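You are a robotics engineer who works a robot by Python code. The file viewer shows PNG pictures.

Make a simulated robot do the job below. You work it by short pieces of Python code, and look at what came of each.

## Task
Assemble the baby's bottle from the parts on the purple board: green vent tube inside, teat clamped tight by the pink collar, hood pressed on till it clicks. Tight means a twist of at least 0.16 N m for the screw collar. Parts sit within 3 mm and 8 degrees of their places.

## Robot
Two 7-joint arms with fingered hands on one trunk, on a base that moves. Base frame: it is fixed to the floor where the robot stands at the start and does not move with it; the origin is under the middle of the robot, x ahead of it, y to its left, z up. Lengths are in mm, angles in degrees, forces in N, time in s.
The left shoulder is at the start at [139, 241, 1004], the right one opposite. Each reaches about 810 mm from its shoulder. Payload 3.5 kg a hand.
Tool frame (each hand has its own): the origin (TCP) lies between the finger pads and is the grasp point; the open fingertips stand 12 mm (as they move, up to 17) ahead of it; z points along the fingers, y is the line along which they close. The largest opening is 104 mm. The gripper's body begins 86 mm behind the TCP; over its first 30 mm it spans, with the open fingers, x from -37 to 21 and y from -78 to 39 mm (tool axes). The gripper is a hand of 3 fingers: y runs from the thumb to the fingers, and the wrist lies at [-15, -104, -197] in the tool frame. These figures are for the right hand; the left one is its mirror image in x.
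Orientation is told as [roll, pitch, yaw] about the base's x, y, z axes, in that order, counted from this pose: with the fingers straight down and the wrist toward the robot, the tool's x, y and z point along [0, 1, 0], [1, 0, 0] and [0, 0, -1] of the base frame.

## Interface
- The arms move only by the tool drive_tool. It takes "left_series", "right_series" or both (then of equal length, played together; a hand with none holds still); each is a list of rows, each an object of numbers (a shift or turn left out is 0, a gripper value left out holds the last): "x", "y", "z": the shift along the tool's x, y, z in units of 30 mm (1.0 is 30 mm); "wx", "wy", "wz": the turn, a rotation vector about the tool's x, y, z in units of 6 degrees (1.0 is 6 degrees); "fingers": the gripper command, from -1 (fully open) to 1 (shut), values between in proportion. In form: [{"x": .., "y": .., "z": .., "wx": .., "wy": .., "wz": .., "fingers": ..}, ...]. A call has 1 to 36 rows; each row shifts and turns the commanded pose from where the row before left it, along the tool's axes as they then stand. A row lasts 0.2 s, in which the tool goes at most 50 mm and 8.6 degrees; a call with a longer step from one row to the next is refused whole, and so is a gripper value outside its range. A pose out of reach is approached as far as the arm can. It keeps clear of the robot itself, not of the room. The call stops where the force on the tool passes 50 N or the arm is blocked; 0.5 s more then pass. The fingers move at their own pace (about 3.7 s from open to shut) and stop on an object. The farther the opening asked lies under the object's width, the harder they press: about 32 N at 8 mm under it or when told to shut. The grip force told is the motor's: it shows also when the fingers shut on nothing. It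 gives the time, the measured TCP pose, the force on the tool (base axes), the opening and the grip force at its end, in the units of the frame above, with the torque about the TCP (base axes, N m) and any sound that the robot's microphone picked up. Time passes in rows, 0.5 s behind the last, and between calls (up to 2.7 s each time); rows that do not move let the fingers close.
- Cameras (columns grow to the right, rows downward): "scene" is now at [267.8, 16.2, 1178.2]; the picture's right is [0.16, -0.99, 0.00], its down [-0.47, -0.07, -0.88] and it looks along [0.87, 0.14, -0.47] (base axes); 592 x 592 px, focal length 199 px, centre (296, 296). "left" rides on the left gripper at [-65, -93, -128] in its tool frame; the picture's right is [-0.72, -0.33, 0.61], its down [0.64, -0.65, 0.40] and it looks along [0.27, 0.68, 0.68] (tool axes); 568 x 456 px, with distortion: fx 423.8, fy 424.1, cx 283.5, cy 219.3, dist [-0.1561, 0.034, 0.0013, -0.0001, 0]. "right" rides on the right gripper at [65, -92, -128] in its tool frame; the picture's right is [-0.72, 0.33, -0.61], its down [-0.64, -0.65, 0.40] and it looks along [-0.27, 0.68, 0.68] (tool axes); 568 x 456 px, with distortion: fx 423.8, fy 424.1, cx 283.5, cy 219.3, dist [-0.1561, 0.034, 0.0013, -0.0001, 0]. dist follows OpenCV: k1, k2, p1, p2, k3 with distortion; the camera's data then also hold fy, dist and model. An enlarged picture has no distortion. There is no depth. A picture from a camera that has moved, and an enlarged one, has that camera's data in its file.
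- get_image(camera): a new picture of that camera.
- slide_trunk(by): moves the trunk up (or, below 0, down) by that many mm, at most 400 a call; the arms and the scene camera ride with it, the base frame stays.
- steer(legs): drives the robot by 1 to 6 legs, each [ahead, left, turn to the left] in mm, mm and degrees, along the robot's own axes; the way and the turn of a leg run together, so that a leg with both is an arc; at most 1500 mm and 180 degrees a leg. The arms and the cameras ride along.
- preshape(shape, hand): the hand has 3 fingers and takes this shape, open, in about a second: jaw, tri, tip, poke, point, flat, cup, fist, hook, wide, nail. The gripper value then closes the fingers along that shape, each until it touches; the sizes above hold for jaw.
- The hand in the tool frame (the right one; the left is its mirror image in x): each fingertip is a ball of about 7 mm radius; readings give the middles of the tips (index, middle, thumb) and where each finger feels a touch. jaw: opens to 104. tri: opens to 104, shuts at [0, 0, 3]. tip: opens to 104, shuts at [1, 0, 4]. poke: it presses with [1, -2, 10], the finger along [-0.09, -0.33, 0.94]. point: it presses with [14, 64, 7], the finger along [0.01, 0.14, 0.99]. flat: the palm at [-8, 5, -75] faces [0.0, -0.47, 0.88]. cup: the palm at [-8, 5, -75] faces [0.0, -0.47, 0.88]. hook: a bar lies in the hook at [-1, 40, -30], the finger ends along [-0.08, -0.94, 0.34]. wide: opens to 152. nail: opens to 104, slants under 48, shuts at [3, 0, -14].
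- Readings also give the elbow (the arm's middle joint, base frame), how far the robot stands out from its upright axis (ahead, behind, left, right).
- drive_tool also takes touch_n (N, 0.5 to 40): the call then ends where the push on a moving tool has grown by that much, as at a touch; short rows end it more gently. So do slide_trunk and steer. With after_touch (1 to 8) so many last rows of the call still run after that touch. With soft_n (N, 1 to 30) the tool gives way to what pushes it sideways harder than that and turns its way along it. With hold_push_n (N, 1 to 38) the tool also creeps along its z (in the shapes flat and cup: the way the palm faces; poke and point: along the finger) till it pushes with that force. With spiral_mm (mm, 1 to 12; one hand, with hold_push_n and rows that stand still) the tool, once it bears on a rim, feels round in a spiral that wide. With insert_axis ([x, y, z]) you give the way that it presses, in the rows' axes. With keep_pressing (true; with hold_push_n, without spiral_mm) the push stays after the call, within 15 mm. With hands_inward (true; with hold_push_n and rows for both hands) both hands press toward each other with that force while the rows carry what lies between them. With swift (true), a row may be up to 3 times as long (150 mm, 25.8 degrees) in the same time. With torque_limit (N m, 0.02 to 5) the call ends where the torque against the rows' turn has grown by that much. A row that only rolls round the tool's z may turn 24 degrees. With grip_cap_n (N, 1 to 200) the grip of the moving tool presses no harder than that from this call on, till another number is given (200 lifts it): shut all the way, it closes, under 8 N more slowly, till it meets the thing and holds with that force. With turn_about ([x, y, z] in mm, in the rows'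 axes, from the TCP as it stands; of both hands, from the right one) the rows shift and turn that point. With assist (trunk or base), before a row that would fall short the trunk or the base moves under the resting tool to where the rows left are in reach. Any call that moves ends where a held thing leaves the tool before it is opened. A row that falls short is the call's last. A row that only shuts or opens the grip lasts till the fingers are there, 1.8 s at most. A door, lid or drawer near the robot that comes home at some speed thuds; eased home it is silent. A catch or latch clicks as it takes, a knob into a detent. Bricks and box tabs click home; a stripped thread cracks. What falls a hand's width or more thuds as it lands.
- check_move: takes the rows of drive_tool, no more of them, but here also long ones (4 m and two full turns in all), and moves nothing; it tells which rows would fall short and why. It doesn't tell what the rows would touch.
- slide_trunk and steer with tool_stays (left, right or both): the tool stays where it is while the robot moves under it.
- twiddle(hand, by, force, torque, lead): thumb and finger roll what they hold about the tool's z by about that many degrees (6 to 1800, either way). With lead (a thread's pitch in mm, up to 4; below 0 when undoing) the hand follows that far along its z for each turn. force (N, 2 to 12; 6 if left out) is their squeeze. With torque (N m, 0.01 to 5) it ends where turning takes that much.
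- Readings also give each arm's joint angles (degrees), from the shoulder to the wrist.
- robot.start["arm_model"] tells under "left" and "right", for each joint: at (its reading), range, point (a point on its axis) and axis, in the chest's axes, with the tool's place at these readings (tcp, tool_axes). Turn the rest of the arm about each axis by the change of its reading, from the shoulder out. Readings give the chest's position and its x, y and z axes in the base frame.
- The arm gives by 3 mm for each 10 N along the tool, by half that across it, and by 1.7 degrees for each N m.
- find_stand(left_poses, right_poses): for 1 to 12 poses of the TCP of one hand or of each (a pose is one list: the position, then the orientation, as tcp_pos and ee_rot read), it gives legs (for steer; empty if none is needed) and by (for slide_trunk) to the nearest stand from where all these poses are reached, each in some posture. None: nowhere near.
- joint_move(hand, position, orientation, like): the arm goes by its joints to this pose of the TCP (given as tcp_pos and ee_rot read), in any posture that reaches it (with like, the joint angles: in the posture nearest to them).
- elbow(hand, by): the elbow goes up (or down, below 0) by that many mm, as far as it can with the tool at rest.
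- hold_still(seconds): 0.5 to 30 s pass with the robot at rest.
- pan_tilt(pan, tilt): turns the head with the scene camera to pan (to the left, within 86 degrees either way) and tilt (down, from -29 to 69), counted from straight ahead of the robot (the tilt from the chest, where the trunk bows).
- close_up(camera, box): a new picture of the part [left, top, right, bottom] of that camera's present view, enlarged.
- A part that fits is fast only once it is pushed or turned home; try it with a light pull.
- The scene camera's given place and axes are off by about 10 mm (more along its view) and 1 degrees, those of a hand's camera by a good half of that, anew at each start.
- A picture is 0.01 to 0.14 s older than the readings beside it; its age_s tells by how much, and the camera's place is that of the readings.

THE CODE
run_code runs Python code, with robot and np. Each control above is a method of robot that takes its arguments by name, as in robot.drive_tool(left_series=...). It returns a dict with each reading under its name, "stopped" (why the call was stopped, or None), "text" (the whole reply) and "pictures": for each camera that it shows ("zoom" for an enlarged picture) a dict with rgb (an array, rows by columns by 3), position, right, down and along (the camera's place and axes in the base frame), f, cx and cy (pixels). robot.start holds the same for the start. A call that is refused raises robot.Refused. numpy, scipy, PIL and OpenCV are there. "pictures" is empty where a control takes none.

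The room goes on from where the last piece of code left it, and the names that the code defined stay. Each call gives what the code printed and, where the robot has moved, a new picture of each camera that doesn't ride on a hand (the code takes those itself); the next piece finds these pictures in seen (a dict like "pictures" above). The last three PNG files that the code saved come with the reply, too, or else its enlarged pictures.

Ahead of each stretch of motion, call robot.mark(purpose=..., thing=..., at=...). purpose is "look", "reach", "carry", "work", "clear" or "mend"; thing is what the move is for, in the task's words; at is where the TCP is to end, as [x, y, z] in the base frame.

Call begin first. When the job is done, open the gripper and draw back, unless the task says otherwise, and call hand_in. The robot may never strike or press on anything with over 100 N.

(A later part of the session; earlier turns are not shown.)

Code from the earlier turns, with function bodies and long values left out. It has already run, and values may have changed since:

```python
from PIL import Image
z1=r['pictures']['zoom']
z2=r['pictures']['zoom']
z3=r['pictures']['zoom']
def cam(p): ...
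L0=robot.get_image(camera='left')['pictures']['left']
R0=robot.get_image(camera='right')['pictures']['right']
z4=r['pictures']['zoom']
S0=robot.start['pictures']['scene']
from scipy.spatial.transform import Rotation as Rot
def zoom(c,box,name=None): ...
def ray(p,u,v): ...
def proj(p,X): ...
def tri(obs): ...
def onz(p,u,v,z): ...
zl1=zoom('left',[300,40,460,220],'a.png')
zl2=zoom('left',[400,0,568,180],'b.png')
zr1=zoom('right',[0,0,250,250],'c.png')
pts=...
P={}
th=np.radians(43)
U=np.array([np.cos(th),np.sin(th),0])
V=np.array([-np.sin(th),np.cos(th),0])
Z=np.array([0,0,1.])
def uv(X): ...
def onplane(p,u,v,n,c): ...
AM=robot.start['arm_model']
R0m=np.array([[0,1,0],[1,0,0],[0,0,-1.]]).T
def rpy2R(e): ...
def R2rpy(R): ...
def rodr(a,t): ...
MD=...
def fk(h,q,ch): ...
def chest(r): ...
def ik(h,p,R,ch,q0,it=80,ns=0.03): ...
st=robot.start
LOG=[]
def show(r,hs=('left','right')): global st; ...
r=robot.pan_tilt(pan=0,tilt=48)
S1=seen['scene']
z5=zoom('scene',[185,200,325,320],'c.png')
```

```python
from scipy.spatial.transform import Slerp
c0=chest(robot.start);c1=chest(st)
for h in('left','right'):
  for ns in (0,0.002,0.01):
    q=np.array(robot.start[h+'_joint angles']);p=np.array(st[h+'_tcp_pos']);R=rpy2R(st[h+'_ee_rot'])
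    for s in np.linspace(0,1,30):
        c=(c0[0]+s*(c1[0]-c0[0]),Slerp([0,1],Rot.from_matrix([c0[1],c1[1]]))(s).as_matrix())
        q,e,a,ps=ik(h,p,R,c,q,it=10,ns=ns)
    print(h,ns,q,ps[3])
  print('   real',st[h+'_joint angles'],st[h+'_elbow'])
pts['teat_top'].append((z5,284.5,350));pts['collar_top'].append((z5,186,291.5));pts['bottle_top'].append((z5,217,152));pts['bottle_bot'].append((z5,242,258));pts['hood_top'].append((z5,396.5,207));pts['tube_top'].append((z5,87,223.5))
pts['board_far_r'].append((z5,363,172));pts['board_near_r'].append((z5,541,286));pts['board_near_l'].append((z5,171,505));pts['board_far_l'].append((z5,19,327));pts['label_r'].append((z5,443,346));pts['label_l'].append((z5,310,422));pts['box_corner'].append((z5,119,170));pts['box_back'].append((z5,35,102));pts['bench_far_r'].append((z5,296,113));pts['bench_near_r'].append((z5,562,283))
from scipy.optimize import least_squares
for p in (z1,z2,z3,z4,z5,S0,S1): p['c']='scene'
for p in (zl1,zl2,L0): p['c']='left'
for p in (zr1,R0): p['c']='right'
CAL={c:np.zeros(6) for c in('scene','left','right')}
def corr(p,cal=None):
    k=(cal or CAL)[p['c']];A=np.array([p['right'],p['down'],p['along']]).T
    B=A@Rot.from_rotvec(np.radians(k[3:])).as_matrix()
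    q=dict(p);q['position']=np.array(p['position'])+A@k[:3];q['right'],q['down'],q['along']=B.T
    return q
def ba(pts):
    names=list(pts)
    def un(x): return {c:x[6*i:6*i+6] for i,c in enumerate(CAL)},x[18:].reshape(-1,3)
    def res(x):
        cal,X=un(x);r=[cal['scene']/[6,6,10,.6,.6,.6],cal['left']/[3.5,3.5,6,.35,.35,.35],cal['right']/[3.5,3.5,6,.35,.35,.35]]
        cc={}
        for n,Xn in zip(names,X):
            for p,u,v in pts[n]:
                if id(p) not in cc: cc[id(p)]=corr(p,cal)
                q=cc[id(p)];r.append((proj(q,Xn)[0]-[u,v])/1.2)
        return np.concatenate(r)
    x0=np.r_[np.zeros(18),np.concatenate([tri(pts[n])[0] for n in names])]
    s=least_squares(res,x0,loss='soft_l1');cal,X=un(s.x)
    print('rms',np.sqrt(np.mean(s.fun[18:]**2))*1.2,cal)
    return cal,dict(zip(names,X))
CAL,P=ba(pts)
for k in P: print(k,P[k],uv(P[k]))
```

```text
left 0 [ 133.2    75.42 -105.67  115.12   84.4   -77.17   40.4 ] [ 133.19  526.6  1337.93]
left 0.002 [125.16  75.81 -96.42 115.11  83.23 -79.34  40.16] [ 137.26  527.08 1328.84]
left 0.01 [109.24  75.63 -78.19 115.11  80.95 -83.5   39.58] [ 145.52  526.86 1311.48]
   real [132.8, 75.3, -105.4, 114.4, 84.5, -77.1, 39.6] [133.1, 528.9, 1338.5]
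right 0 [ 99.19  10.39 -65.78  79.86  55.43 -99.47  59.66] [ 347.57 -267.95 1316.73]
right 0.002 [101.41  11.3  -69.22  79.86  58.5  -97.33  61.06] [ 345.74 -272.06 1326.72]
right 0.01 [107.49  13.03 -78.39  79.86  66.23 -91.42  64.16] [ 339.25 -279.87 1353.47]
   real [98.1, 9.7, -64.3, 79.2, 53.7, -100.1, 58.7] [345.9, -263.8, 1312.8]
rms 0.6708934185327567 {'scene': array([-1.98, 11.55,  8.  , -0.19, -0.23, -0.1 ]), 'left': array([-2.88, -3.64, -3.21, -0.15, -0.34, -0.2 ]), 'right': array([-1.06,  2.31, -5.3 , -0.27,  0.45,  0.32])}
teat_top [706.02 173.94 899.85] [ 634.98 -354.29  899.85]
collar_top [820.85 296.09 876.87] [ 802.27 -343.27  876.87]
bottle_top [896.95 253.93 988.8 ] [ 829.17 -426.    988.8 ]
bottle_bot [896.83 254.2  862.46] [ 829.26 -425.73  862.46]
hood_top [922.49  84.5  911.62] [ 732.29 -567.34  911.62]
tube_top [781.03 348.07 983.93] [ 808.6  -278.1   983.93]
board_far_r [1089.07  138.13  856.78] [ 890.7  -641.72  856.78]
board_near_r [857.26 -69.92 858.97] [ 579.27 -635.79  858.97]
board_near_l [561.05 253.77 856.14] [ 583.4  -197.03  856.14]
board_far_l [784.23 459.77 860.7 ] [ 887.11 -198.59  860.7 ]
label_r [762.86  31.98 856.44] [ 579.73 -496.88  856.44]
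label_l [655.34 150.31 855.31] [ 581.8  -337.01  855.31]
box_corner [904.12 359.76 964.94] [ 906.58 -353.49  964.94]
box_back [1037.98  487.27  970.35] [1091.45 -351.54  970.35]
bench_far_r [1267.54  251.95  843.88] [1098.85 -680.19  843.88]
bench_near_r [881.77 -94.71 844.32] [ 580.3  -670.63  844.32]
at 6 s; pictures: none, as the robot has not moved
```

```python
def B(u,v,z): return u*U+v*V+z*Z
def az(a): a=np.radians(a);return np.cos(a)*U+np.sin(a)*V
def Rtop(a): return rpy2R([0,0,43+a])
def Rside(a,al,pron=False):
    A=az(a);al=np.radians(al);z=np.cos(al)*A-np.sin(al)*Z;x=np.sin(al)*A+np.cos(al)*Z
    if not pron: x=-x
    return np.array([x,np.cross(z,x),z]).T
def Rz(a): return rodr(Z,np.radians(a))
def simseq(h,q,ch,seq,verbose=True,n=12):
    q=np.array(q,float);p,R,_,_=fk(h,q,ch);out=[]
    for name,p1,R1 in seq:
        sl=Slerp([0,1],Rot.from_matrix([R,R1]));me=0;mv=1e9;mm=1e9
        for s in np.linspace(0,1,n+1)[1:]:
            q,e,a,ps=ik(h,p+s*(p1-p),sl(s).as_matrix(),ch,q,it=5,ns=0)
            me=max(me,e,a*5);mv=min(mv,ps[3]@V,ps[5]@V);mm=min(mm,(q-MD[h]['rg'][:,0]).min(),(MD[h]['rg'][:,1]-q).min())
        p,R=p1,R1
        if verbose: print(f'{name:12s} err {me:5.1f} minv {mv:5.0f} marg {mm:4.0f} q',np.round(q),'elb',np.round(uv(ps[3])),'wr',np.round(uv(ps[5])))
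        out.append((me,mv,mm))
    return q,np.array(out)
def stand(u,v,a):
    Q=Rz(43+a);c=chest(st);return (B(u,v,0)+Q@c[0],Q@c[1])
z0=860
seqR=[('hand_pre',B(770,-370,z0+310),Rtop(0)),('hand',B(770,-370,z0+270),Rtop(0)),('above',B(827,-425,z0+270),Rtop(0)),('ins',B(827,-425,z0+140),Rtop(0)),('up',B(800,-415,z0+170),Rtop(0)),
('teat_pre',B(634,-354,z0+90),Rtop(10)),('teat',B(634,-354,z0+15),Rtop(10)),('up',B(700,-380,z0+170),Rtop(10)),('place',B(827,-425,z0+145),Rtop(0)),
('collar',B(800,-343,z0+13),Rtop(50)),('up',B(827,-425,z0+200),Rtop(60)),('on',B(827,-425,z0+135),Rtop(70)),('turn',B(827,-425,z0+135),Rtop(-50)),('back',B(827,-425,z0+135),Rtop(70)),('turn',B(827,-425,z0+135),Rtop(-50)),('back',B(827,-425,z0+135),Rtop(70)),('turn',B(827,-425,z0+135),Rtop(-50)),
('hood',B(731,-566,z0+25),Rtop(-25)),('up',B(827,-425,z0+220),Rtop(0)),('on',B(827,-425,z0+150),Rtop(0))]
seqL=[('pick',B(807,-277,z0+85),Rside(20,30,True)),('mid',B(790,-300,z0+200),Rtop(-40)),('hand',B(770,-370,z0+190),Rside(-60,-30)),('back',B(710,-290,z0+130),Rside(-55,0)),('bottle',B(827,-425,z0+55),Rside(-50,15))]
for s in [(320,-180,-15),(320,-150,-25),(320,-200,-5)]:
    ch=stand(*s);print('STAND',s)
    for h in('left','right'):
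        x,R,ps,_=fk(h,st[h+'_joint angles'],ch);print(h,'tcp',uv(x),'sh',uv(ps[1]),'elb',uv(ps[3]),'wr',uv(ps[5]))
    simseq('right',st['right_joint angles'],ch,seqR);simseq('left',st['left_joint angles'],ch,seqL)
```

```text
-687 marg   36 q [ 99.  34. -97. 100.  62. -63.  59.] elb [ 522. -634. 1298.] wr [ 723. -440. 1277.]
on           err   0.0 minv  -634 marg   44 q [  92.   34. -100.   98.   53.  -58.   63.] elb [ 525. -631. 1263.] wr [ 723. -440. 1207.]
pick         err   0.0 minv  -235 marg   11 q [  91.    2. -133.  104.   10.  -85.   61.] elb [ 716.  -49. 1242.] wr [ 618. -235. 1057.]
mid          err   0.0 minv  -243 marg   18 q [ 97.  23. -98. 107.  57. -66.  68.] elb [ 732.   56. 1290.] wr [ 720. -221. 1257.]
hand         err 244.3 minv  -265 marg    0 q [  26.    3.  -69.   76. -100.  -67.  172.] elb [ 545.   -1. 1003.] wr [ 606. -265.  935.]
back         err 218.9 minv  -262 marg    0 q [  1.  13. -59. 107. -83. -58. 172.] elb [440.  82. 980.] wr [ 511. -188.  975.]
bottle       err   6.2 minv  -343 marg    0 q [ 25. -17. -52.  55. -75. -55. 172.] elb [ 515.  -94. 1022.] wr [ 622. -343.  952.]
STAND (320, -150, -25)
left tcp [ 887.71  -17.08 1225.23] sh [ 465.96   48.62 1279.49] elb [ 663.92  270.41 1337.84] wr [ 799.56   40.77 1422.44]
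right tcp [ 821.2  -411.5  1238.22] sh [ 262.68 -387.31 1279.49] elb [ 523.98 -537.08 1311.74] wr [ 720.52 -380.85 1435.64]
hand_pre     err   0.0 minv  -578 marg   15 q [ 87.  19. -64. 101.  58. -91.  49.] elb [ 497. -578. 1254.] wr [ 666. -385. 1367.]
hand         err   0.0 minv  -581 marg   24 q [ 83.  20. -67. 103.  54. -88.  50.] elb [ 490. -581. 1231.] wr [ 666. -385. 1327.]
above        err   0.0 minv  -582 marg   28 q [ 84.  19. -66.  85.  56. -79.  35.] elb [ 495. -577. 1239.] wr [ 723. -440. 1327.]
ins          err   0.0 minv  -579 marg   36 q [ 72.  20. -72.  84.  46. -67.  37.] elb [ 477. -573. 1174.] wr [ 723. -440. 1197.]
up           err   0.0 minv  -588 marg   42 q [ 73.  23. -71.  94.  47. -73.  42.] elb [ 468. -588. 1183.] wr [ 696. -430. 1227.]
teat_pre     err   0.0 minv  -621 marg   15 q [ 57.  38. -80. 129.  29. -75.  54.] elb [ 381. -621. 1126.] wr [ 534. -387. 1147.]
teat         err   0.0 minv  -620 marg   15 q [ 49.  37. -84. 120.  19. -64.  54.] elb [ 364. -608. 1098.] wr [ 534. -387. 1072.]
up           err   0.0 minv  -623 marg   22 q [ 70.  34. -73. 120.  47. -76.  46.] elb [ 422. -623. 1177.] wr [ 600. -413. 1227.]
place        err   0.0 minv  -621 marg   27 q [ 73.  20. -73.  84.  47. -67.  38.] elb [ 478. -575. 1180.] wr [ 723. -440. 1202.]
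collar       err   0.0 minv  -575 marg   34 q [ 63.  11. -78.  62.  80. -48. -34.] elb [ 487. -525. 1130.] wr [ 744. -433. 1070.]
up           err   0.0 minv  -555 marg   35 q [ 82.  14. -68.  54.  97. -74. -50.] elb [ 511. -553. 1228.] wr [ 788. -523. 1257.]
on           err   0.0 minv  -551 marg   29 q [ 79.   6. -68.  38.  99. -76. -71.] elb [ 526. -518. 1207.] wr [ 805. -528. 1192.]
turn         err   0.0 minv  -586 marg   22 q [ 76.   7. -80.  75.  34. -93.  90.] elb [ 521. -518. 1191.] wr [ 748. -355. 1192.]
back         err   0.0 minv  -587 marg   28 q [ 80.   7. -73.  38. 104. -74. -72.] elb [ 526. -521. 1213.] wr [ 805. -528. 1192.]
turn         err   0.0 minv  -589 marg   26 q [ 82.   8. -88.  75.  41. -89.  94.] elb [ 525. -523. 1214.] wr [ 748. -355. 1192.]
back         err   0.0 minv  -590 marg   30 q [ 82.   7. -78.  38. 109. -72. -72.] elb [ 527. -523. 1219.] wr [ 805. -528. 1192.]
turn         err   0.0 minv  -591 marg   30 q [ 87.   7. -96.  75.  48. -85.  98.] elb [ 530. -524. 1238.] wr [ 748. -355. 1192.]
hood         err   0.0 minv  -645 marg   32 q [  80.   40. -107.   93.   35.  -50.   80.] elb [ 405. -645. 1208.] wr [ 630. -536. 1082.]
up           err   0.0 minv  -644 marg   40 q [100.  22. -99.  86.  69. -56.  48.] elb [ 487. -589. 1305.] wr [ 723. -440. 1277.]
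on           err   0.0 minv  -589 marg   44 q [  93.   21. -102.   84.   61.  -50.   52.] elb [ 491. -586. 1269.] wr [ 723. -440. 1207.]
pick         err   0.0 minv  -235 marg   12 q [  91.    6. -133.  107.   13.  -91.   64.] elb [ 743.  -67. 1242.] wr [ 618. -235. 1057.]
mid          err   0.0 minv  -243 marg   17 q [ 98.  31. -98. 112.  54. -70.  75.] elb [ 769.   52. 1291.] wr [ 720. -221. 1257.]
hand         err 222.7 minv  -268 marg    0 q [ 27.   6. -68.  78. -95. -74. 172.] elb [ 583.    2. 1004.] wr [ 604. -268.  935.]
back         err 201.3 minv  -264 marg    0 q [  1.  13. -58. 108. -84. -66. 172.] elb [482.  90. 980.] wr [ 511. -188.  975.]
bottle       err   7.6 minv  -343 marg    0 q [ 26. -13. -48.  58. -73. -60. 172.] elb [ 540.  -84. 1017.] wr [ 622. -343.  952.]
STAND (320, -200, -5)
left tcp [ 808.01  119.07 1225.23] sh [ 389.22   36.57 1279.49] elb [ 499.39  312.69 1337.84] wr [ 705.39  143.28 1422.44]
right tcp [ 880.41 -274.31 1238.22] sh [ 347.3  -442.6  1279.49] elb [ 644.06 -493.98 1311.74] wr [ 775.33 -279.94 1435.64]
hand_pre     err   0.0 minv  -626 marg   11 q [  84.   37.  -60.  121.   58. -103.   66.] elb [ 586. -626. 1249.] wr [ 666. -385. 1367.]
hand         err   0.0 minv  -632 marg   12 q [ 79.  39. -63. 123.  53. -99.  67.] elb [ 578. -632. 1227.] wr [ 666. -385. 1327.]
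above        err   0.0 minv  -649 marg   17 q [ 79.  43. -61. 110.  55. -90.  53.] elb [ 563. -649. 1231.] wr [ 723. -440. 1327.]
ins          err   0.0 minv  -653 marg   26 q [ 65.  44. -68. 109.  40. -75.  57.] elb [ 540. -651. 1174.] wr [ 723. -440. 1197.]
up           err   0.0 minv  -657 marg   27 q [ 67.  46. -67. 117.  42. -82.  60.] elb [ 538. -657. 1184.] wr [ 696. -430. 1227.]
teat_pre     err   0.0 minv  -668 marg    0 q [ 49.  48. -81. 144.  17. -88.  74.] elb [ 489. -663. 1127.] wr [ 534. -387. 1147.]
teat         err   0.0 minv  -662 marg    1 q [ 42.  48. -86. 133.   5. -77.  75.] elb [ 468. -657. 1104.] wr [ 534. -387. 1072.]
up           err   0.0 minv  -676 marg    4 q [ 64.  51. -70. 139.  41. -86.  66.] elb [ 514. -676. 1182.] wr [ 600. -413. 1227.]
place        err   0.0 minv  -675 marg    8 q [ 66.  44. -69. 109.  41. -76.  57.] elb [ 541. -652. 1179.] wr [ 723. -440. 1202.]
collar       err   0.0 minv  -653 marg   35 q [ 62.  37. -83.  91.  64. -40.  -1.] elb [ 551. -621. 1143.] wr [ 744. -433. 1070.]
up           err   0.0 minv  -665 marg   49 q [ 80.  48. -73.  91.  96. -63. -27.] elb [ 548. -665. 1232.] wr [ 788. -523. 1257.]
on           err   0.0 minv  -664 marg   53 q [ 73.  44. -74.  83. 100. -61. -45.] elb [ 554. -650. 1202.] wr [ 805. -528. 1192.]
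turn         err   0.0 minv  -673 marg    8 q [  72.   29.  -77.   99.   35. -107.  105.] elb [ 593. -588. 1179.] wr [ 748. -355. 1192.]
back         err   0.0 minv  -673 marg   14 q [ 77.  44. -80.  83. 104. -58. -46.] elb [ 556. -653. 1215.] wr [ 805. -528. 1192.]
turn         err   0.0 minv  -674 marg   11 q [  77.   30.  -83.   99.   40. -104.  109.] elb [ 599. -591. 1199.] wr [ 748. -355. 1192.]
back         err   0.0 minv  -674 marg   17 q [ 81.  45. -86.  83. 107. -56. -47.] elb [ 558. -654. 1227.] wr [ 805. -528. 1192.]
turn         err   0.0 minv  -674 marg   14 q [  82.   30.  -90.   99.   44. -101.  112.] elb [ 603. -593. 1219.] wr [ 748. -355. 1192.]
hood         err   0.0 minv  -716 marg   16 q [  70.   65. -102.  116.   23.  -63.   97.] elb [ 460. -716. 1213.] wr [ 630. -536. 1082.]
up           err   0.0 minv  -714 marg   25 q [ 95.  47. -92. 111.  57. -71.  65.] elb [ 554. -664. 1282.] wr [ 723. -440. 1277.]
on           err   0.0 minv  -664 marg   33 q [ 88.  46. -95. 109.  48. -65.  69.] elb [ 556. -661. 1250.] wr [ 723. -440. 1207.]
pick         err   0.0 minv  -235 marg   10 q [  91.   -4. -132.   99.    8.  -78.   58.] elb [ 681.  -34. 1241.] wr [ 618. -235. 1057.]
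mid          err   0.0 minv  -243 marg   18 q [ 97.  14. -98.  99.  60. -61.  60.] elb [ 691.   55. 1292.] wr [ 720. -221. 1257.]
hand         err  78.2 minv  -209 marg    0 q [ -3. -23. -14.  72. -24.  38.  96.] elb [ 372.  -87. 1003.] wr [ 598. -209.  893.]
back         err  52.7 minv  -235 marg    0 q [-27. -22. -24. 105. -10.   7.  69.] elb [ 260.  -79. 1031.] wr [ 511. -188.  975.]
bottle       err 228.3 minv  -194 marg    0 q [  2. -23.  -1.  69.  22.  10.   9.] elb [ 395.  -83. 1001.] wr [ 635. -157.  877.]
at 6 s; pictures: none, as the robot has not moved
```

```python
def selfmotion(h,p,R,ch,q0,n=60,step=3):
    q,e,a,ps=ik(h,p,R,ch,q0,it=120)
    if e>1 or a>1: return []
    out=[(q,ps)]
    for sg in(1,-1):
        qq=q.copy();prev=None;l=[]
        for i in range(n):
            x,Rc,ps,ax=fk(h,qq,ch);J=np.vstack([np.cross(ax,x-ps).T/300,ax.T]);nv=np.linalg.svd(J)[2][-1]
            if prev is None: nv=nv*sg*np.sign(nv[2])
            elif nv@prev<0: nv=-nv
            prev=nv;qq,e,a,ps=ik(h,p,R,ch,qq+step*nv,it=3,ns=0)
            if marg(h,qq)<0.5 or e>1: break
            l.append((qq,ps))
        out=out+l if sg>0 else l[::-1]+out
    return out
def marg(h,q): return min((q-MD[h]['rg'][:,0]).min(),(MD[h]['rg'][:,1]-q).min())
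for s in [(310,-135,-25)]:
    ch=stand(*s);print(s)
    sm=selfmotion('right',seqR[0][1],seqR[0][2],ch,[87,19,-64,101,58,-91,49],step=8)
    for q,ps in sm: print(np.round(q),np.round(uv(ps[3])))
    q=[q for q,ps in sm if q[5]>-106][-1]
    simseq('right',q,ch,seqR[1:])
    for nm,p,R,q0 in [('pick',B(807,-277,z0+85),Rside(20,30,True),[91,6,-133,107,13,-91,64]),('pick2',B(807,-277,z0+85),Rside(-10,30,True),[60,20,-90,100,80,-20,-90]),('hand',B(770,-370,z0+190),Rside(-70,-20),[30,10,-60,90,105,40,0]),('bottle',B(827,-425,z0+55),Rside(-52,18),[30,0,-60,60,105,55,0])]:
        print(nm)
        for q,ps in selfmotion('left',p,R,ch,q0,step=6)[::4]: print(np.round(q),np.round(uv(ps[3])),np.round(uv(ps[5])))
print(robot.check_move(left_series=[{'z':1}]))
```

```text
(310, -135, -25)
[ 148.    3. -145.   99.  120.  -23.   47.] [ 434. -456. 1507.]
[ 146.    5. -142.   99.  114.  -25.   50.] [ 435. -468. 1502.]
[ 144.    8. -139.   99.  109.  -29.   53.] [ 436. -481. 1495.]
[ 142.   10. -135.   99.  104.  -32.   55.] [ 437. -495. 1486.]
[ 139.   13. -131.   99.  100.  -36.   56.] [ 439. -509. 1475.]
[ 136.   15. -127.   99.   96.  -40.   57.] [ 441. -522. 1464.]
[ 133.   17. -123.   99.   93.  -44.   58.] [ 444. -534. 1450.]
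[ 129.   19. -118.   99.   89.  -48.   58.] [ 446. -545. 1436.]
[ 126.   21. -113.   99.   86.  -52.   58.] [ 449. -554. 1421.]
[ 122.   22. -108.   99.   83.  -56.   57.] [ 452. -562. 1405.]
[ 118.   23. -104.   99.   81.  -60.   57.] [ 455. -569. 1389.]
[114.  24. -99.  99.  78. -64.  56.] [ 459. -574. 1373.]
[110.  24. -94.  99.  75. -68.  55.] [ 462. -577. 1356.]
[106.  24. -88.  99.  73. -71.  54.] [ 466. -579. 1339.]
[102.  24. -83.  99.  70. -75.  52.] [ 469. -580. 1322.]
[ 98.  23. -78.  99.  67. -79.  51.] [ 473. -579. 1305.]
[ 94.  22. -74.  99.  64. -82.  49.] [ 477. -576. 1288.]
[ 91.  21. -69.  99.  61. -86.  47.] [ 480. -572. 1271.]
[ 87.  20. -64.  99.  58. -89.  45.] [ 484. -566. 1254.]
[ 83.  18. -59.  99.  55. -93.  43.] [ 488. -559. 1238.]
[ 80.  16. -55.  99.  52. -96.  41.] [ 491. -550. 1223.]
[ 77.  14. -50.  99.  48. -99.  38.] [ 495. -540. 1208.]
[  74.   11.  -46.   99.   44. -102.   35.] [ 498. -528. 1194.]
[  71.    8.  -42.   99.   40. -105.   32.] [ 501. -515. 1182.]
[  69.    5.  -38.   99.   36. -107.   29.] [ 504. -501. 1170.]
[  67.    2.  -35.   99.   32. -109.   25.] [ 507. -487. 1160.]
[  65.   -1.  -31.   99.   27. -111.   21.] [ 509. -471. 1152.]
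[  63.   -4.  -28.   99.   23. -113.   18.] [ 511. -455. 1145.]
[  61.   -7.  -24.   99.   18. -114.   14.] [ 513. -439. 1139.]
hand         err   0.0 minv  -518 marg   11 q [  66.   10.  -44.  100.   38. -101.   32.] elb [ 488. -518. 1157.] wr [ 666. -385. 1327.]
above        err   0.0 minv  -522 marg   15 q [ 71.  10. -42.  81.  40. -91.  21.] elb [ 498. -521. 1182.] wr [ 723. -440. 1327.]
ins          err   0.0 minv  -521 marg   25 q [ 58.  12. -47.  80.  33. -76.  20.] elb [ 465. -515. 1118.] wr [ 723. -440. 1197.]
up           err   0.0 minv  -526 marg   32 q [ 58.  14. -46.  90.  34. -83.  24.] elb [ 457. -526. 1117.] wr [ 696. -430. 1227.]
teat_pre     err   0.0 minv  -553 marg   17 q [ 33.  30. -52. 127.  26. -83.  31.] elb [ 331. -553. 1050.] wr [ 534. -387. 1147.]
teat         err   0.0 minv  -553 marg   18 q [ 27.  31. -56. 118.  19. -70.  29.] elb [ 304. -543. 1034.] wr [ 534. -387. 1072.]
up           err   0.0 minv  -557 marg   24 q [ 49.  24. -46. 117.  39. -90.  26.] elb [ 402. -557. 1091.] wr [ 600. -413. 1227.]
place        err   0.0 minv  -554 marg   26 q [ 59.  12. -47.  80.  34. -76.  20.] elb [ 466. -517. 1121.] wr [ 723. -440. 1202.]
collar       err   0.0 minv  -517 marg   28 q [ 54.   5. -54.  57.  65. -60. -43.] elb [ 470. -479. 1097.] wr [ 744. -433. 1070.]
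up           err   0.0 minv  -523 marg   29 q [ 77.   7. -47.  46.  79. -84. -56.] elb [ 513. -510. 1208.] wr [ 788. -523. 1257.]
on           err   0.0 minv  -528 marg   19 q [ 79.  -2. -47.  21.  81. -82. -81.] elb [ 533. -469. 1218.] wr [ 805. -528. 1192.]
turn         err   0.0 minv  -536 marg   18 q [ 62.   1. -55.  72.  10. -97.  71.] elb [ 499. -467. 1131.] wr [ 748. -355. 1192.]
back         err   0.0 minv  -539 marg   19 q [ 79.  -1. -52.  21.  85. -81. -81.] elb [ 533. -470. 1219.] wr [ 805. -528. 1192.]
turn         err   0.0 minv  -546 marg   19 q [ 65.   3. -61.  72.  16. -96.  75.] elb [ 502. -479. 1144.] wr [ 748. -355. 1192.]
back         err   0.0 minv  -549 marg   19 q [ 80.  -1. -56.  21.  90. -80. -81.] elb [ 533. -471. 1221.] wr [ 805. -528. 1192.]
turn         err   0.0 minv  -555 marg   21 q [ 69.   5. -67.  72.  22. -94.  79.] elb [ 505. -489. 1160.] wr [ 748. -355. 1192.]
hood         err   0.0 minv  -609 marg   22 q [ 55.  39. -69.  88.  30. -60.  55.] elb [ 364. -609. 1127.] wr [ 630. -536. 1082.]
up           err   0.0 minv  -609 marg   41 q [ 79.  19. -66.  82.  53. -74.  32.] elb [ 479. -561. 1211.] wr [ 723. -440. 1277.]
on           err   0.0 minv  -561 marg   42 q [ 72.  20. -69.  80.  48. -67.  33.] elb [ 470. -557. 1177.] wr [ 723. -440. 1207.]
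pick
[ 100.   -6. -145.  103.   24.  -83.   78.] [ 707. -105. 1288.] [ 618. -235. 1057.]
[  92.    4. -134.  103.   15.  -88.   64.] [ 729.  -63. 1247.] [ 618. -235. 1057.]
[  82.   12. -121.  103.    6.  -90.   51.] [ 735.  -25. 1201.] [ 618. -235. 1057.]
[  71.   17. -108.  103.   -4.  -91.   39.] [ 725.    5. 1153.] [ 618. -235. 1057.]
[ 59.  19. -94. 103. -13. -89.  26.] [ 703.   27. 1107.] [ 618. -235. 1057.]
[ 47.  18. -80. 103. -21. -85.  14.] [ 669.   40. 1065.] [ 618. -235. 1057.]
[ 35.  15. -66. 103. -29. -80.   3.] [ 624.   44. 1028.] [ 618. -235. 1057.]
[ 24.   9. -53. 103. -36. -72.  -9.] [ 571.   35. 1001.] [ 618. -235. 1057.]
[ 14.  -0. -41. 103. -42. -63. -21.] [513.  15. 986.] [ 618. -235. 1057.]
[  6. -11. -30. 103. -46. -53. -33.] [457. -17. 987.] [ 618. -235. 1057.]
pick2
[  99.   15. -146.  113.  -15.  -65.   67.] [ 751.   -4. 1282.] [ 664. -146. 1057.]
[  91.   25. -133.  113.  -16.  -62.   52.] [ 756.   44. 1241.] [ 664. -146. 1057.]
[  80.   32. -119.  113.  -17.  -58.   38.] [ 747.   81. 1198.] [ 664. -146. 1057.]
[  68.   36. -104.  113.  -16.  -55.   25.] [ 729.  108. 1156.] [ 664. -146. 1057.]
[ 55.  37. -89. 113. -15. -52.  12.] [ 704.  125. 1117.] [ 664. -146. 1057.]
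[ 43.  36. -74. 113. -13. -49.  -2.] [ 673.  133. 1080.] [ 664. -146. 1057.]
[ 31.  32. -60. 113. -10. -47. -17.] [ 636.  132. 1046.] [ 664. -146. 1057.]
[ 21.  26. -47. 113.  -5. -46. -32.] [ 594.  122. 1016.] [ 664. -146. 1057.]
[ 13.  17. -36. 113.  -1. -45. -49.] [548. 101. 993.] [ 664. -146. 1057.]
[  7.   7. -26. 113.   4. -45. -67.] [503.  69. 980.] [ 664. -146. 1057.]
[  3.  -4. -17. 113.   9. -47. -85.] [460.  29. 979.] [ 664. -146. 1057.]
[  -0.  -16.   -8.  113.   13.  -49. -103.] [424. -19. 990.] [ 664. -146. 1057.]
hand
[  82.   -4. -144.   88.  161.  109.   62.] [ 699.  -94. 1192.] [ 610. -236.  968.]
[  75.    3. -132.   88.  147.  104.   52.] [ 707.  -58. 1161.] [ 610. -236.  968.]
[  66.    9. -119.   88.  134.   97.   43.] [ 702.  -23. 1125.] [ 610. -236.  968.]
[  56.   14. -105.   88.  123.   88.   36.] [ 684.    5. 1089.] [ 610. -236.  968.]
[ 45.  15. -91.  88. 112.  77.  31.] [ 655.   26. 1054.] [ 610. -236.  968.]
[ 34.  14. -76.  88. 102.  66.  27.] [ 616.   38. 1024.] [ 610. -236.  968.]
[ 24.  10. -62.  88.  92.  55.  25.] [ 571.   39. 1000.] [ 610. -236.  968.]
[ 15.   4. -48.  88.  79.  43.  27.] [524.  29. 986.] [ 610. -236.  968.]
[  9.  -4. -37.  88.  65.  33.  32.] [481.  11. 982.] [ 610. -236.  968.]
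[  4. -10. -29.  88.  48.  26.  42.] [449.  -8. 985.] [ 610. -236.  968.]
[  1. -16. -23.  88.  30.  22.  54.] [427. -26. 992.] [ 610. -236.  968.]
[ -0. -21. -18.  88.  12.  20.  68.] [412. -42. 999.] [ 610. -236.  968.]
bottle
[  56.   -7. -102.   56.  161.   79.   12.] [ 637.  -90. 1092.] [ 626. -338.  962.]
[ 48.  -6. -87.  56. 147.  75.   4.] [ 618.  -78. 1066.] [ 626. -338.  962.]
[ 40.  -8. -71.  56. 133.  70.  -3.] [ 591.  -73. 1045.] [ 626. -338.  962.]
[ 33. -11. -56.  56. 119.  63.  -9.] [ 559.  -75. 1031.] [ 626. -338.  962.]
[ 26. -17. -41.  56. 105.  54. -13.] [ 525.  -85. 1025.] [ 626. -338.  962.]
{'stopped': None, 'text': 'every row is in reach\nleft fingertips at the last pose, as now bent (base frame): [[516.0, 353.0, 1192.0], [517.0, 370.0, 1191.0], [399.0, 359.0, 1193.0]]', 'every row is in reach': '', 'left fingertips at the last pose, as now bent (base frame)': [[516.0, 353.0, 1192.0], [517.0, 370.0, 1191.0], [399.0, 359.0, 1193.0]], 'pictures': {}}
at 6 s; pictures: scene
```

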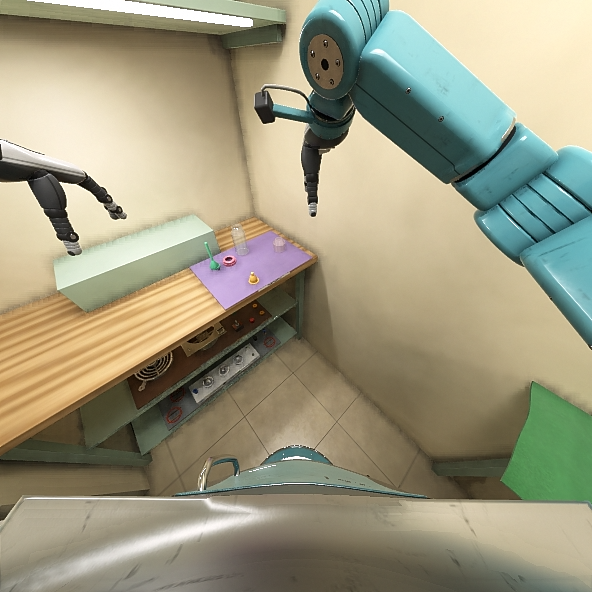

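```python
STD=(315,-138,-27)
ch=stand(*STD);Q=Rz(43+STD[2]);T=B(STD[0],STD[1],0)
Rpick=Rside(-10,20,True);ppick=B(807,-277,z0+75)
pL=ppick-90*Rpick[:,2]+25*Z
pR=B(775,-380,z0+310);RR=Rtop(0)
qL,e,a,ps=ik('left',pL,Rpick,ch,[35,35,-62,120,-10,-47,-15],ns=0);print(qL,e,a,uv(ps[3]),uv(ps[5]))
qR,e,a,ps=ik('right',pR,RR,ch,[71,8,-42,99,40,-105,32],ns=0);print(qR,e,a,uv(ps[3]),uv(ps[5]))
simseq('left',qL,ch,[('pick',ppick,Rpick),('up',ppick+80*Z,Rpick)])
simseq('right',qR,ch,seqR[1:])
pL0=Q.T@(pL-T);RL0=Q.T@Rpick;pR0=Q.T@(pR-T);RR0=Q.T@RR
print(pL0,R2rpy(RL0),pR0,R2rpy(RR0))
for h,q1 in(('left',qL),('right',qR)):
    q0=np.array(st[h+'_joint angles'])
    for s in np.linspace(0,1,8):
        x,R,ps,_=fk(h,q0+s*(q1-q0),chest(st));print(h,np.round(uv(x)),np.round(uv(ps[3])),np.round(uv(ps[5])))
```

```text
[ 20.38  33.16 -65.77 131.09 -33.13 -60.9  -14.99] 7.008127344043915e-13 9.864650880322996e-14 [ 608.54  144.2  1026.32] [ 564.41 -128.25 1072.36]
[  71.93    6.7   -42.39   96.12   40.27 -103.24   30.15] 5.092167858483923e-13 1.2366287003753204e-14 [ 497.95 -517.71 1184.11] [ 670.6  -395.1  1367.28]
pick         err   0.0 minv  -143 marg   14 q [ 25.  33. -62. 111. -32. -44.  -7.] elb [ 629.  136. 1036.] wr [ 648. -143. 1017.]
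up           err   0.0 minv  -143 marg   20 q [ 33.  36. -62. 124. -18. -55. -15.] elb [ 661.  134. 1060.] wr [ 648. -143. 1097.]
hand         err   0.0 minv  -518 marg   12 q [  67.    8.  -45.   99.   37. -100.   32.] elb [ 486. -517. 1157.] wr [ 666. -385. 1327.]
above        err   0.0 minv  -520 marg   15 q [ 72.   7. -43.  80.  39. -90.  20.] elb [ 496. -520. 1183.] wr [ 723. -440. 1327.]
ins          err   0.0 minv  -520 marg   26 q [ 58.   9. -48.  79.  33. -76.  20.] elb [ 464. -514. 1118.] wr [ 723. -440. 1197.]
up           err   0.0 minv  -525 marg   32 q [ 58.  12. -47.  89.  33. -83.  23.] elb [ 456. -525. 1118.] wr [ 696. -430. 1227.]
teat_pre     err   0.0 minv  -551 marg   18 q [ 34.  28. -54. 126.  26. -83.  30.] elb [ 330. -551. 1048.] wr [ 534. -387. 1147.]
teat         err   0.0 minv  -550 marg   18 q [ 28.  29. -57. 117.  19. -70.  28.] elb [ 303. -540. 1032.] wr [ 534. -387. 1072.]
up           err   0.0 minv  -555 marg   25 q [ 49.  22. -48. 116.  38. -90.  26.] elb [ 401. -555. 1090.] wr [ 600. -413. 1227.]
place        err   0.0 minv  -552 marg   26 q [ 59.  10. -48.  79.  33. -76.  20.] elb [ 465. -515. 1122.] wr [ 723. -440. 1202.]
collar       err   0.0 minv  -515 marg   26 q [ 54.   3. -55.  55.  65. -60. -44.] elb [ 469. -476. 1099.] wr [ 744. -433. 1070.]
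up           err   0.0 minv  -523 marg   27 q [ 78.   4. -47.  44.  79. -83. -57.] elb [ 512. -507. 1211.] wr [ 788. -523. 1257.]
on           err   1.0 minv  -528 marg   11 q [ 81.  -7. -47.  13.  81. -81. -85.] elb [ 537. -456. 1232.] wr [ 805. -528. 1192.]
turn         err   0.0 minv  -534 marg   19 q [ 62.  -1. -56.  71.  10. -96.  71.] elb [ 498. -466. 1133.] wr [ 748. -355. 1192.]
back         err   1.1 minv  -537 marg    6 q [ 83.  -8. -51.   8.  86. -81. -88.] elb [ 540. -447. 1240.] wr [ 804. -528. 1192.]
turn         err 875.7 minv  -402 marg    0 q [ 170.  -23.  -55.    2.   81. -106. -172.] elb [ 358. -272. 1544.] wr [ 468. -222. 1796.]
back         err 871.7 minv  -275 marg    0 q [ 170.  -23.  -57.    2.   79. -101. -172.] elb [ 359. -272. 1543.] wr [ 469. -222. 1796.]
turn         err 880.4 minv  -277 marg    0 q [ 170.  -23.  -52.    2.   84. -112. -172.] elb [ 356. -272. 1544.] wr [ 468. -222. 1796.]
hood         err 903.3 minv  -275 marg    0 q [ 170.  -23.  -53.    2.   82.  -96. -172.] elb [ 357. -272. 1544.] wr [ 468. -222. 1796.]
up           err 909.6 minv  -275 marg    0 q [ 170.  -23.  -39.    2.   96.  -91. -172.] elb [ 351. -274. 1547.] wr [ 466. -222. 1797.]
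on           err 856.5 minv  -276 marg    0 q [ 170.  -23.  -33.    2.  102. -112. -172.] elb [ 348. -275. 1549.] wr [ 465. -223. 1798.]
[420.6   74.79 990.78] [ 70.   0. -73.] [ 519.73   -6.79 1170.  ] [ 0.  0. 27.]
left [ 581.  -49. 1225.] [ 457.  294. 1338.] [ 515.   33. 1422.]
left [ 600.  -78. 1171.] [ 477.  257. 1326.] [ 503.  -19. 1363.]
left [ 597. -118. 1117.] [ 493.  222. 1295.] [ 478.  -58. 1297.]
left [ 569. -162. 1065.] [ 498.  192. 1249.] [ 442.  -82. 1231.]
left [ 519. -202. 1022.] [ 489.  172. 1191.] [ 395.  -91. 1172.]
left [ 458. -229.  994.] [ 462.  165. 1129.] [ 344.  -88. 1125.]
left [ 400. -240.  985.] [ 419.  171. 1072.] [ 291.  -77. 1092.]
left [ 359. -232.  991.] [ 360.  190. 1026.] [ 242.  -59. 1072.]
right [ 396. -404. 1238.] [  74. -431. 1312.] [ 310. -343. 1436.]
right [ 395. -393. 1226.] [  77. -431. 1293.] [ 307. -340. 1424.]
right [ 393. -383. 1214.] [  78. -430. 1275.] [ 303. -338. 1414.]
right [ 391. -375. 1204.] [  78. -429. 1257.] [ 298. -337. 1404.]
right [ 388. -369. 1195.] [  78. -427. 1238.] [ 293. -338. 1395.]
right [ 385. -364. 1186.] [  76. -424. 1220.] [ 286. -339. 1385.]
right [ 380. -361. 1178.] [  74. -420. 1202.] [ 279. -342. 1376.]
right [ 375. -359. 1170.] [  71. -415. 1184.] [ 271. -345. 1367.]
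at 6 s; pictures: none, as the robot has not moved
```

```python
STD=(322,-141,-27)
robot.mark(purpose='reach',thing='green vent tube',at=[float(x) for x in np.round(ppick)])
def fl(a): return [float(x) for x in a]
r=robot.joint_move(hand='right',position=fl(pR0),orientation=fl(R2rpy(RR0)),like=fl(qR));show(r,('right',))
r=robot.joint_move(hand='left',position=fl(pL0),orientation=fl(R2rpy(RL0)),like=fl(qL));show(r,('left',))
```

```text
t 7.3 stopped: None
right tcp_pos=[518.9, -6.4, 1168.8] ee_rot=[-0.1, 0.0, 27.2] wrist_force=[0.3, -0.2, -0.3] ft_torque=[-0.01, 0.0, -0.02] finger_gap=103.7 gripper_force=0.0 fingertips=[[6.7, 58.3, 2.2], [-11.4, 58.7, 4.0], [0.6, -58.9, 2.2]] joint angles=[75.8, 10.2, -48.1, 95.7, 45.7, -99.2, 34.1] elbow=[337.3, -274.4, 1203.3] shape=jaw elbow_uv [  59.55 -430.72 1203.3 ]
  trunk travel left (down, up) [-375.0, 380.0]
  robot x, y, heading [-0.1, -0.1, 0.1]
  stands out [596.0, 240.0, 593.0, 340.0]
  chest position [27.0, -0.1, 1280.8]
  chest axes [[0.9972, 0.0, -0.0753], [0.0, 1.0, -0.0001], [0.0753, 0.0001, 0.9972]]
  head pan, tilt [0.0, 48.0]
t 11.1 stopped: None
left tcp_pos=[419.9, 74.8, 991.8] ee_rot=[69.9, 0.1, -72.9] wrist_force=[-0.4, -0.4, 0.8] ft_torque=[0.01, 0.01, 0.02] finger_gap=103.8 gripper_force=0.0 fingertips=[[-6.1, 58.1, 3.8], [11.5, 58.3, 3.4], [0.6, -58.9, 2.0]] joint angles=[18.9, 32.7, -63.9, 131.2, -32.4, -60.2, -16.7] elbow=[128.4, 381.0, 1025.9] shape=jaw elbow_uv [ 353.75  191.08 1025.9 ]
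  trunk travel left (down, up) [-375.0, 380.0]
  robot x, y, heading [-0.1, -0.1, 0.1]
  stands out [596.0, 240.0, 452.0, 340.0]
  chest position [26.8, -0.3, 1281.1]
  chest axes [[0.9972, 0.0, -0.075], [0.0, 1.0, 0.0001], [0.075, -0.0001, 0.9972]]
  head pan, tilt [0.0, 48.0]
at 11 s; pictures: scene
```

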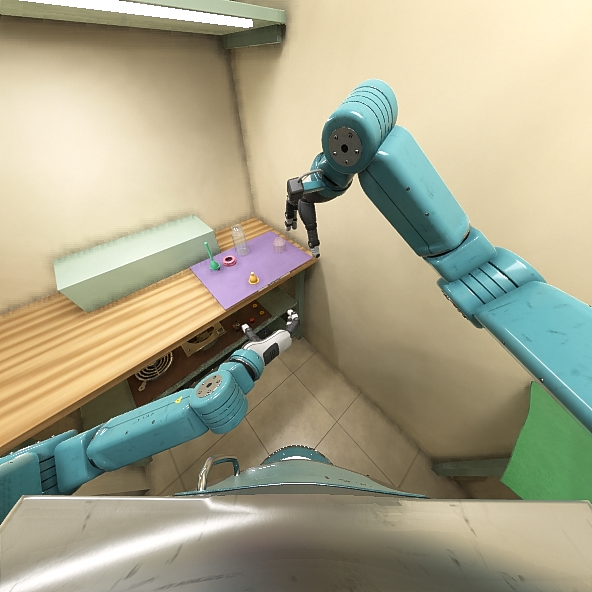

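```python
def img(c):
    p=robot.get_image(camera=c)['pictures'][c];p['c']=c;p['st']=LOG[-1];return p
def zoom(c,box,name=None):
    p=robot.close_up(camera=c,box=[int(round(b)) for b in box])['pictures']['zoom'];p['c']=c;p['st']=LOG[-1]
    if name: Image.fromarray(p['rgb']).save(name)
    return p
def zat(c,X,half,name=None,full=None):
    f=full or img(c);u,v=proj(corr(f),X)[0];H,W=f['rgb'].shape[:2]
    hw=half;hh=half*H/W
    u=np.clip(u,hw,W-hw);v=np.clip(v,hh,H-hh)
    return zoom(c,[u-hw,v-hh,u+hw,v+hh],name)
def save(ps,name):
    a=[p['rgb'] if isinstance(p,dict) else p for p in ps];H=max(x.shape[0] for x in a)
    Image.fromarray(np.hstack([np.pad(x,((0,H-x.shape[0]),(0,0),(0,0))) for x in a])).save(name)
L1=img('left');R1=img('right');save([L1,R1],'a.png')
zl3=zat('left',P['collar_top']+30*Z,140,'b.png',L1)
zr3=zat('right',B(770,-410,900),170,'c.png',R1)
```

```text
at 11 s; pictures: a.png, b.png, c.png
```

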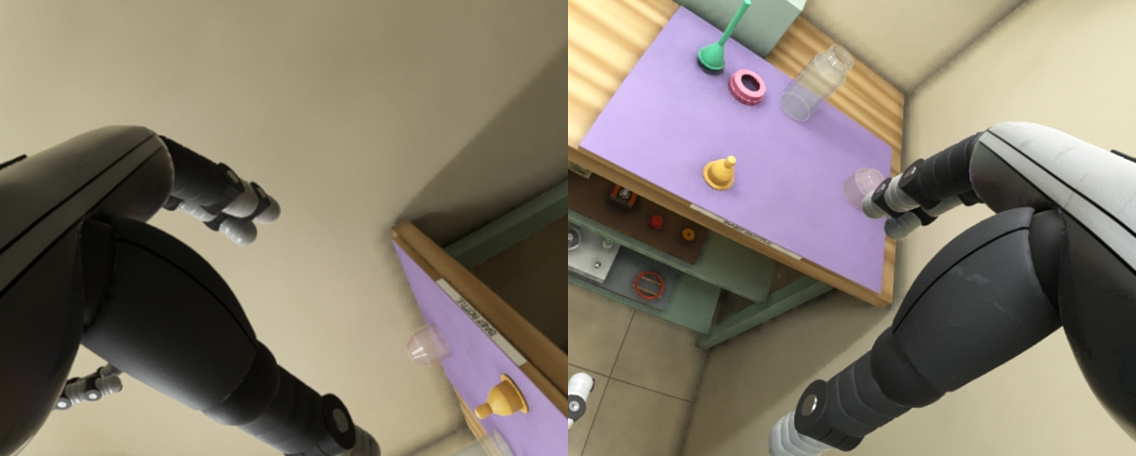

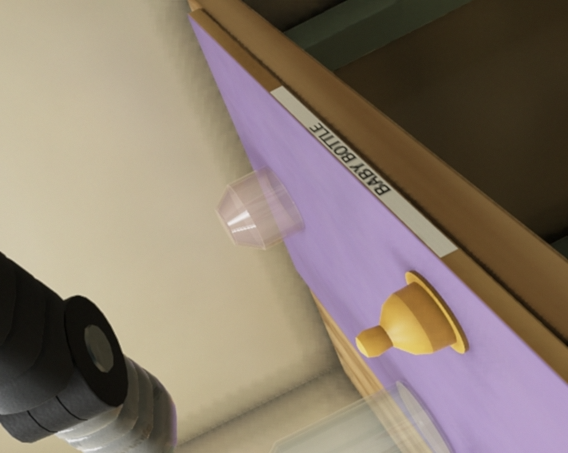

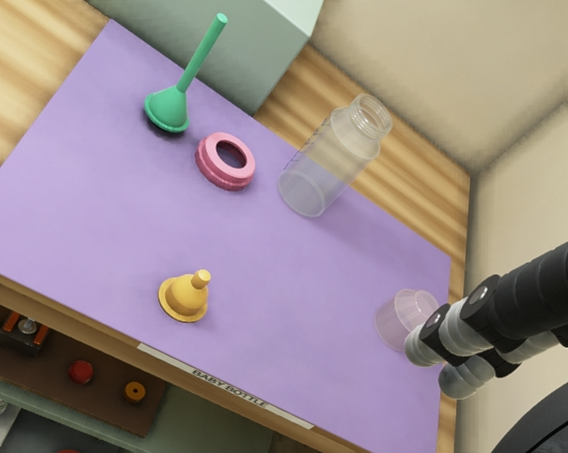

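```python
for k,o in {'teat_top':[(zl3,361.5,346),(zr3,203,276)],'collar_top':[(zr3,231.5,154)],'bottle_top':[(zr3,373.5,113)],'bottle_bot':[(zr3,302,192)],'tube_top':[(zr3,222,17.5)],
 'board_far_l':[(zr3,110,18)],'board_far_r':[(zr3,451,257)],'label_l':[(zl3,441,258),(zr3,141,342)],'label_r':[(zl3,270,92),(zr3,315,425)],'board_near_r':[(zl3,189.5,14),(R1,312,293)],'board_near_l':[(R1,11,146)],'box_corner':[(zr3,309,37)],'bench_far_r':[(zr3,471,175)]}.items(): pts[k]+=o
CAL,P=ba(pts)
for k in P: print(k,P[k],uv(P[k]))
print('shelf',uv(tri([(corr(S0),340,36),(corr(S1),286,24)])[0]),uv(tri([(corr(S0),301,29),(corr(S1),253,24)])[0]))
```

```text
rms 0.6915278132997177 {'scene': array([-1.58,  9.79, 10.08, -0.2 , -0.32, -0.09]), 'left': array([-1.46, -5.88, -2.34, -0.24, -0.47, -0.24]), 'right': array([-2.16,  0.31, -5.04, -0.29,  0.56,  0.21])}
teat_top [705.84 173.81 901.97] [ 634.76 -354.26  901.97]
collar_top [820.37 295.58 878.92] [ 801.56 -343.32  878.92]
bottle_top [895.92 253.68 990.26] [ 828.25 -425.49  990.26]
bottle_bot [896.41 254.14 864.43] [ 828.91 -425.48  864.43]
hood_top [922.21  85.2  913.12] [ 732.56 -566.64  913.12]
tube_top [780.73 347.13 985.54] [ 807.73 -278.59  985.54]
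board_far_r [1087.67  139.13  858.72] [ 890.36 -640.03  858.72]
board_near_r [860.09 -69.27 857.71] [ 581.78 -637.24  857.71]
board_near_l [561.61 253.08 858.54] [ 583.33 -197.93  858.54]
board_far_l [784.54 459.13 862.93] [ 886.91 -199.26  862.93]
label_r [763.56  32.58 858.11] [ 580.65 -496.92  858.11]
label_l [655.82 150.46 857.53] [ 582.25 -337.23  857.53]
box_corner [903.36 358.99 966.39] [ 905.51 -353.54  966.39]
box_back [1037.44  486.72  971.74] [1090.67 -351.57  971.74]
bench_far_r [1265.65  252.68  845.84] [1097.97 -678.37  845.84]
bench_near_r [882.53 -93.58 845.6 ] [ 581.62 -670.32  845.6 ]
shelf [ 769.4  -675.15 1497.14] [ 791.44 -578.16 1492.46]
at 11 s; pictures: none, as the robot has not moved
```

```python
T=B(STD[0],STD[1],0);t=np.radians(43+STD[2])
M=np.array([[np.sin(t),-(1-np.cos(t))],[1-np.cos(t),np.sin(t)]])/t
al=np.linalg.solve(M,T[:2]);print(T,al)
r=robot.steer(legs=[[float(al[0]),float(al[1]),float(43+STD[2])]]);show(r)
print(uv(r['left_tcp_pos']),uv(r['right_tcp_pos']))
L2=img('left');R2=img('right');S2=img('scene');save([L2,R2],'a.png')
z6=zat('scene',B(770,-400,900),70,'b.png',S2)
```

```text
[331.66 116.48   0.  ] [345.76  69.42]
t 13.7 stopped: None
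left tcp_pos=[709.0, 304.9, 990.9] ee_rot=[69.8, 0.3, -56.6] wrist_force=[-0.8, -0.7, 0.3] ft_torque=[0.0, -0.03, 0.02] finger_gap=103.8 gripper_force=0.2 fingertips=[[-6.1, 58.1, 3.8], [11.5, 58.3, 3.4], [0.6, -58.9, 2.0]] joint angles=[18.9, 32.6, -63.8, 131.1, -32.4, -60.1, -16.7] elbow=[342.7, 518.4, 1023.7] shape=jaw elbow_uv [ 604.18  145.41 1023.7 ]
right tcp_pos=[826.6, 253.9, 1169.6] ee_rot=[-0.1, 0.1, 43.3] wrist_force=[0.1, -0.7, -1.0] ft_torque=[-0.01, 0.01, -0.01] finger_gap=103.7 gripper_force=0.0 fingertips=[[6.7, 58.3, 2.2], [-11.4, 58.7, 4.0], [0.6, -58.9, 2.2]] joint angles=[75.8, 10.1, -48.1, 95.6, 45.7, -99.2, 34.1] elbow=[728.6, -51.1, 1201.8] shape=jaw elbow_uv [ 498.01 -534.28 1201.8 ]
  trunk travel left (down, up) [-375.0, 379.0]
  robot x, y, heading [329.1, 117.0, 16.3]
  stands out [597.0, 240.0, 452.0, 340.0]
  chest position [353.6, 123.5, 1281.1]
  chest axes [[0.9576, 0.2779, -0.0757], [-0.2788, 0.9604, -0.0002], [0.0727, 0.0213, 0.9971]]
  head pan, tilt [0.0, 48.0]
[ 726.47 -260.55  990.9 ] [ 777.7  -378.05 1169.6 ]
at 14 s; pictures: scene, a.png, b.png
```

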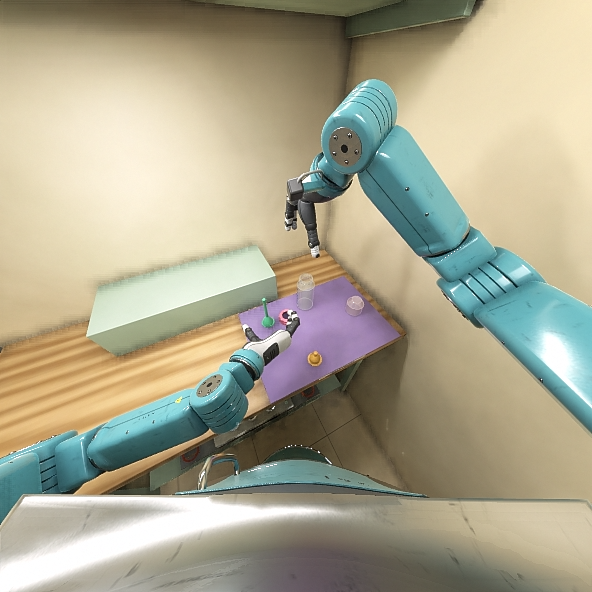

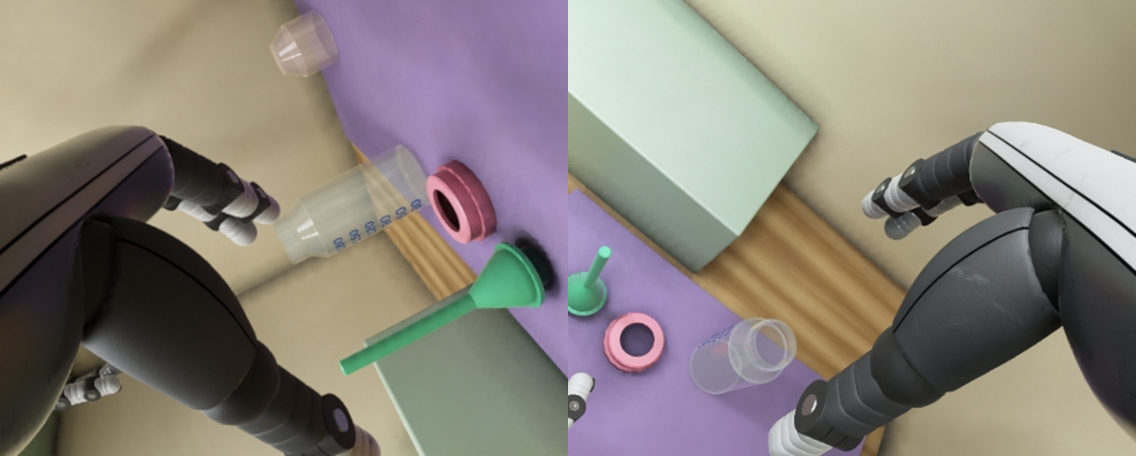

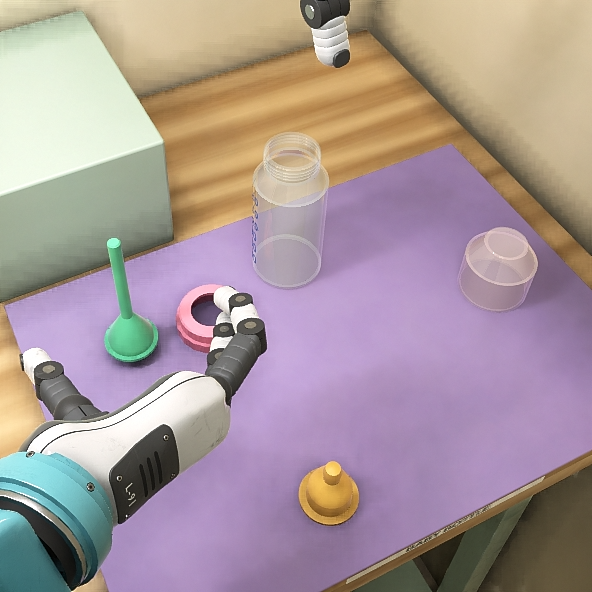

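```python
z0=859.5
vent0=np.r_[P['tube_top'][:2],z0];col0=np.r_[P['collar_top'][:2],z0];bot0=np.r_[P['bottle_top'][:2],z0];teat0=np.r_[P['teat_top'][:2],z0];hood0=np.r_[P['hood_top'][:2],z0]
vl=zat('left',vent0+62*Z,125,None,L2);vr=zat('right',vent0+60*Z,55,None,R2);vs=zat('scene',vent0+60*Z,26,None,S2)
save([vl,vr,vs],'a.png')
cl=zat('left',col0+8*Z,60,None,L2);cr=zat('right',col0+8*Z,50,None,R2);vl2=zat('left',vent0+15*Z,55,None,L2)
save([cl,cr,vl2],'b.png')
bl=zat('left',bot0+65*Z,95,None,L2);br=zat('right',bot0+70*Z,65,None,R2);bs=zat('scene',bot0+65*Z,26,None,S2)
save([bl,br,bs],'c.png')
```

```text
at 14 s; pictures: a.png, b.png, c.png
```

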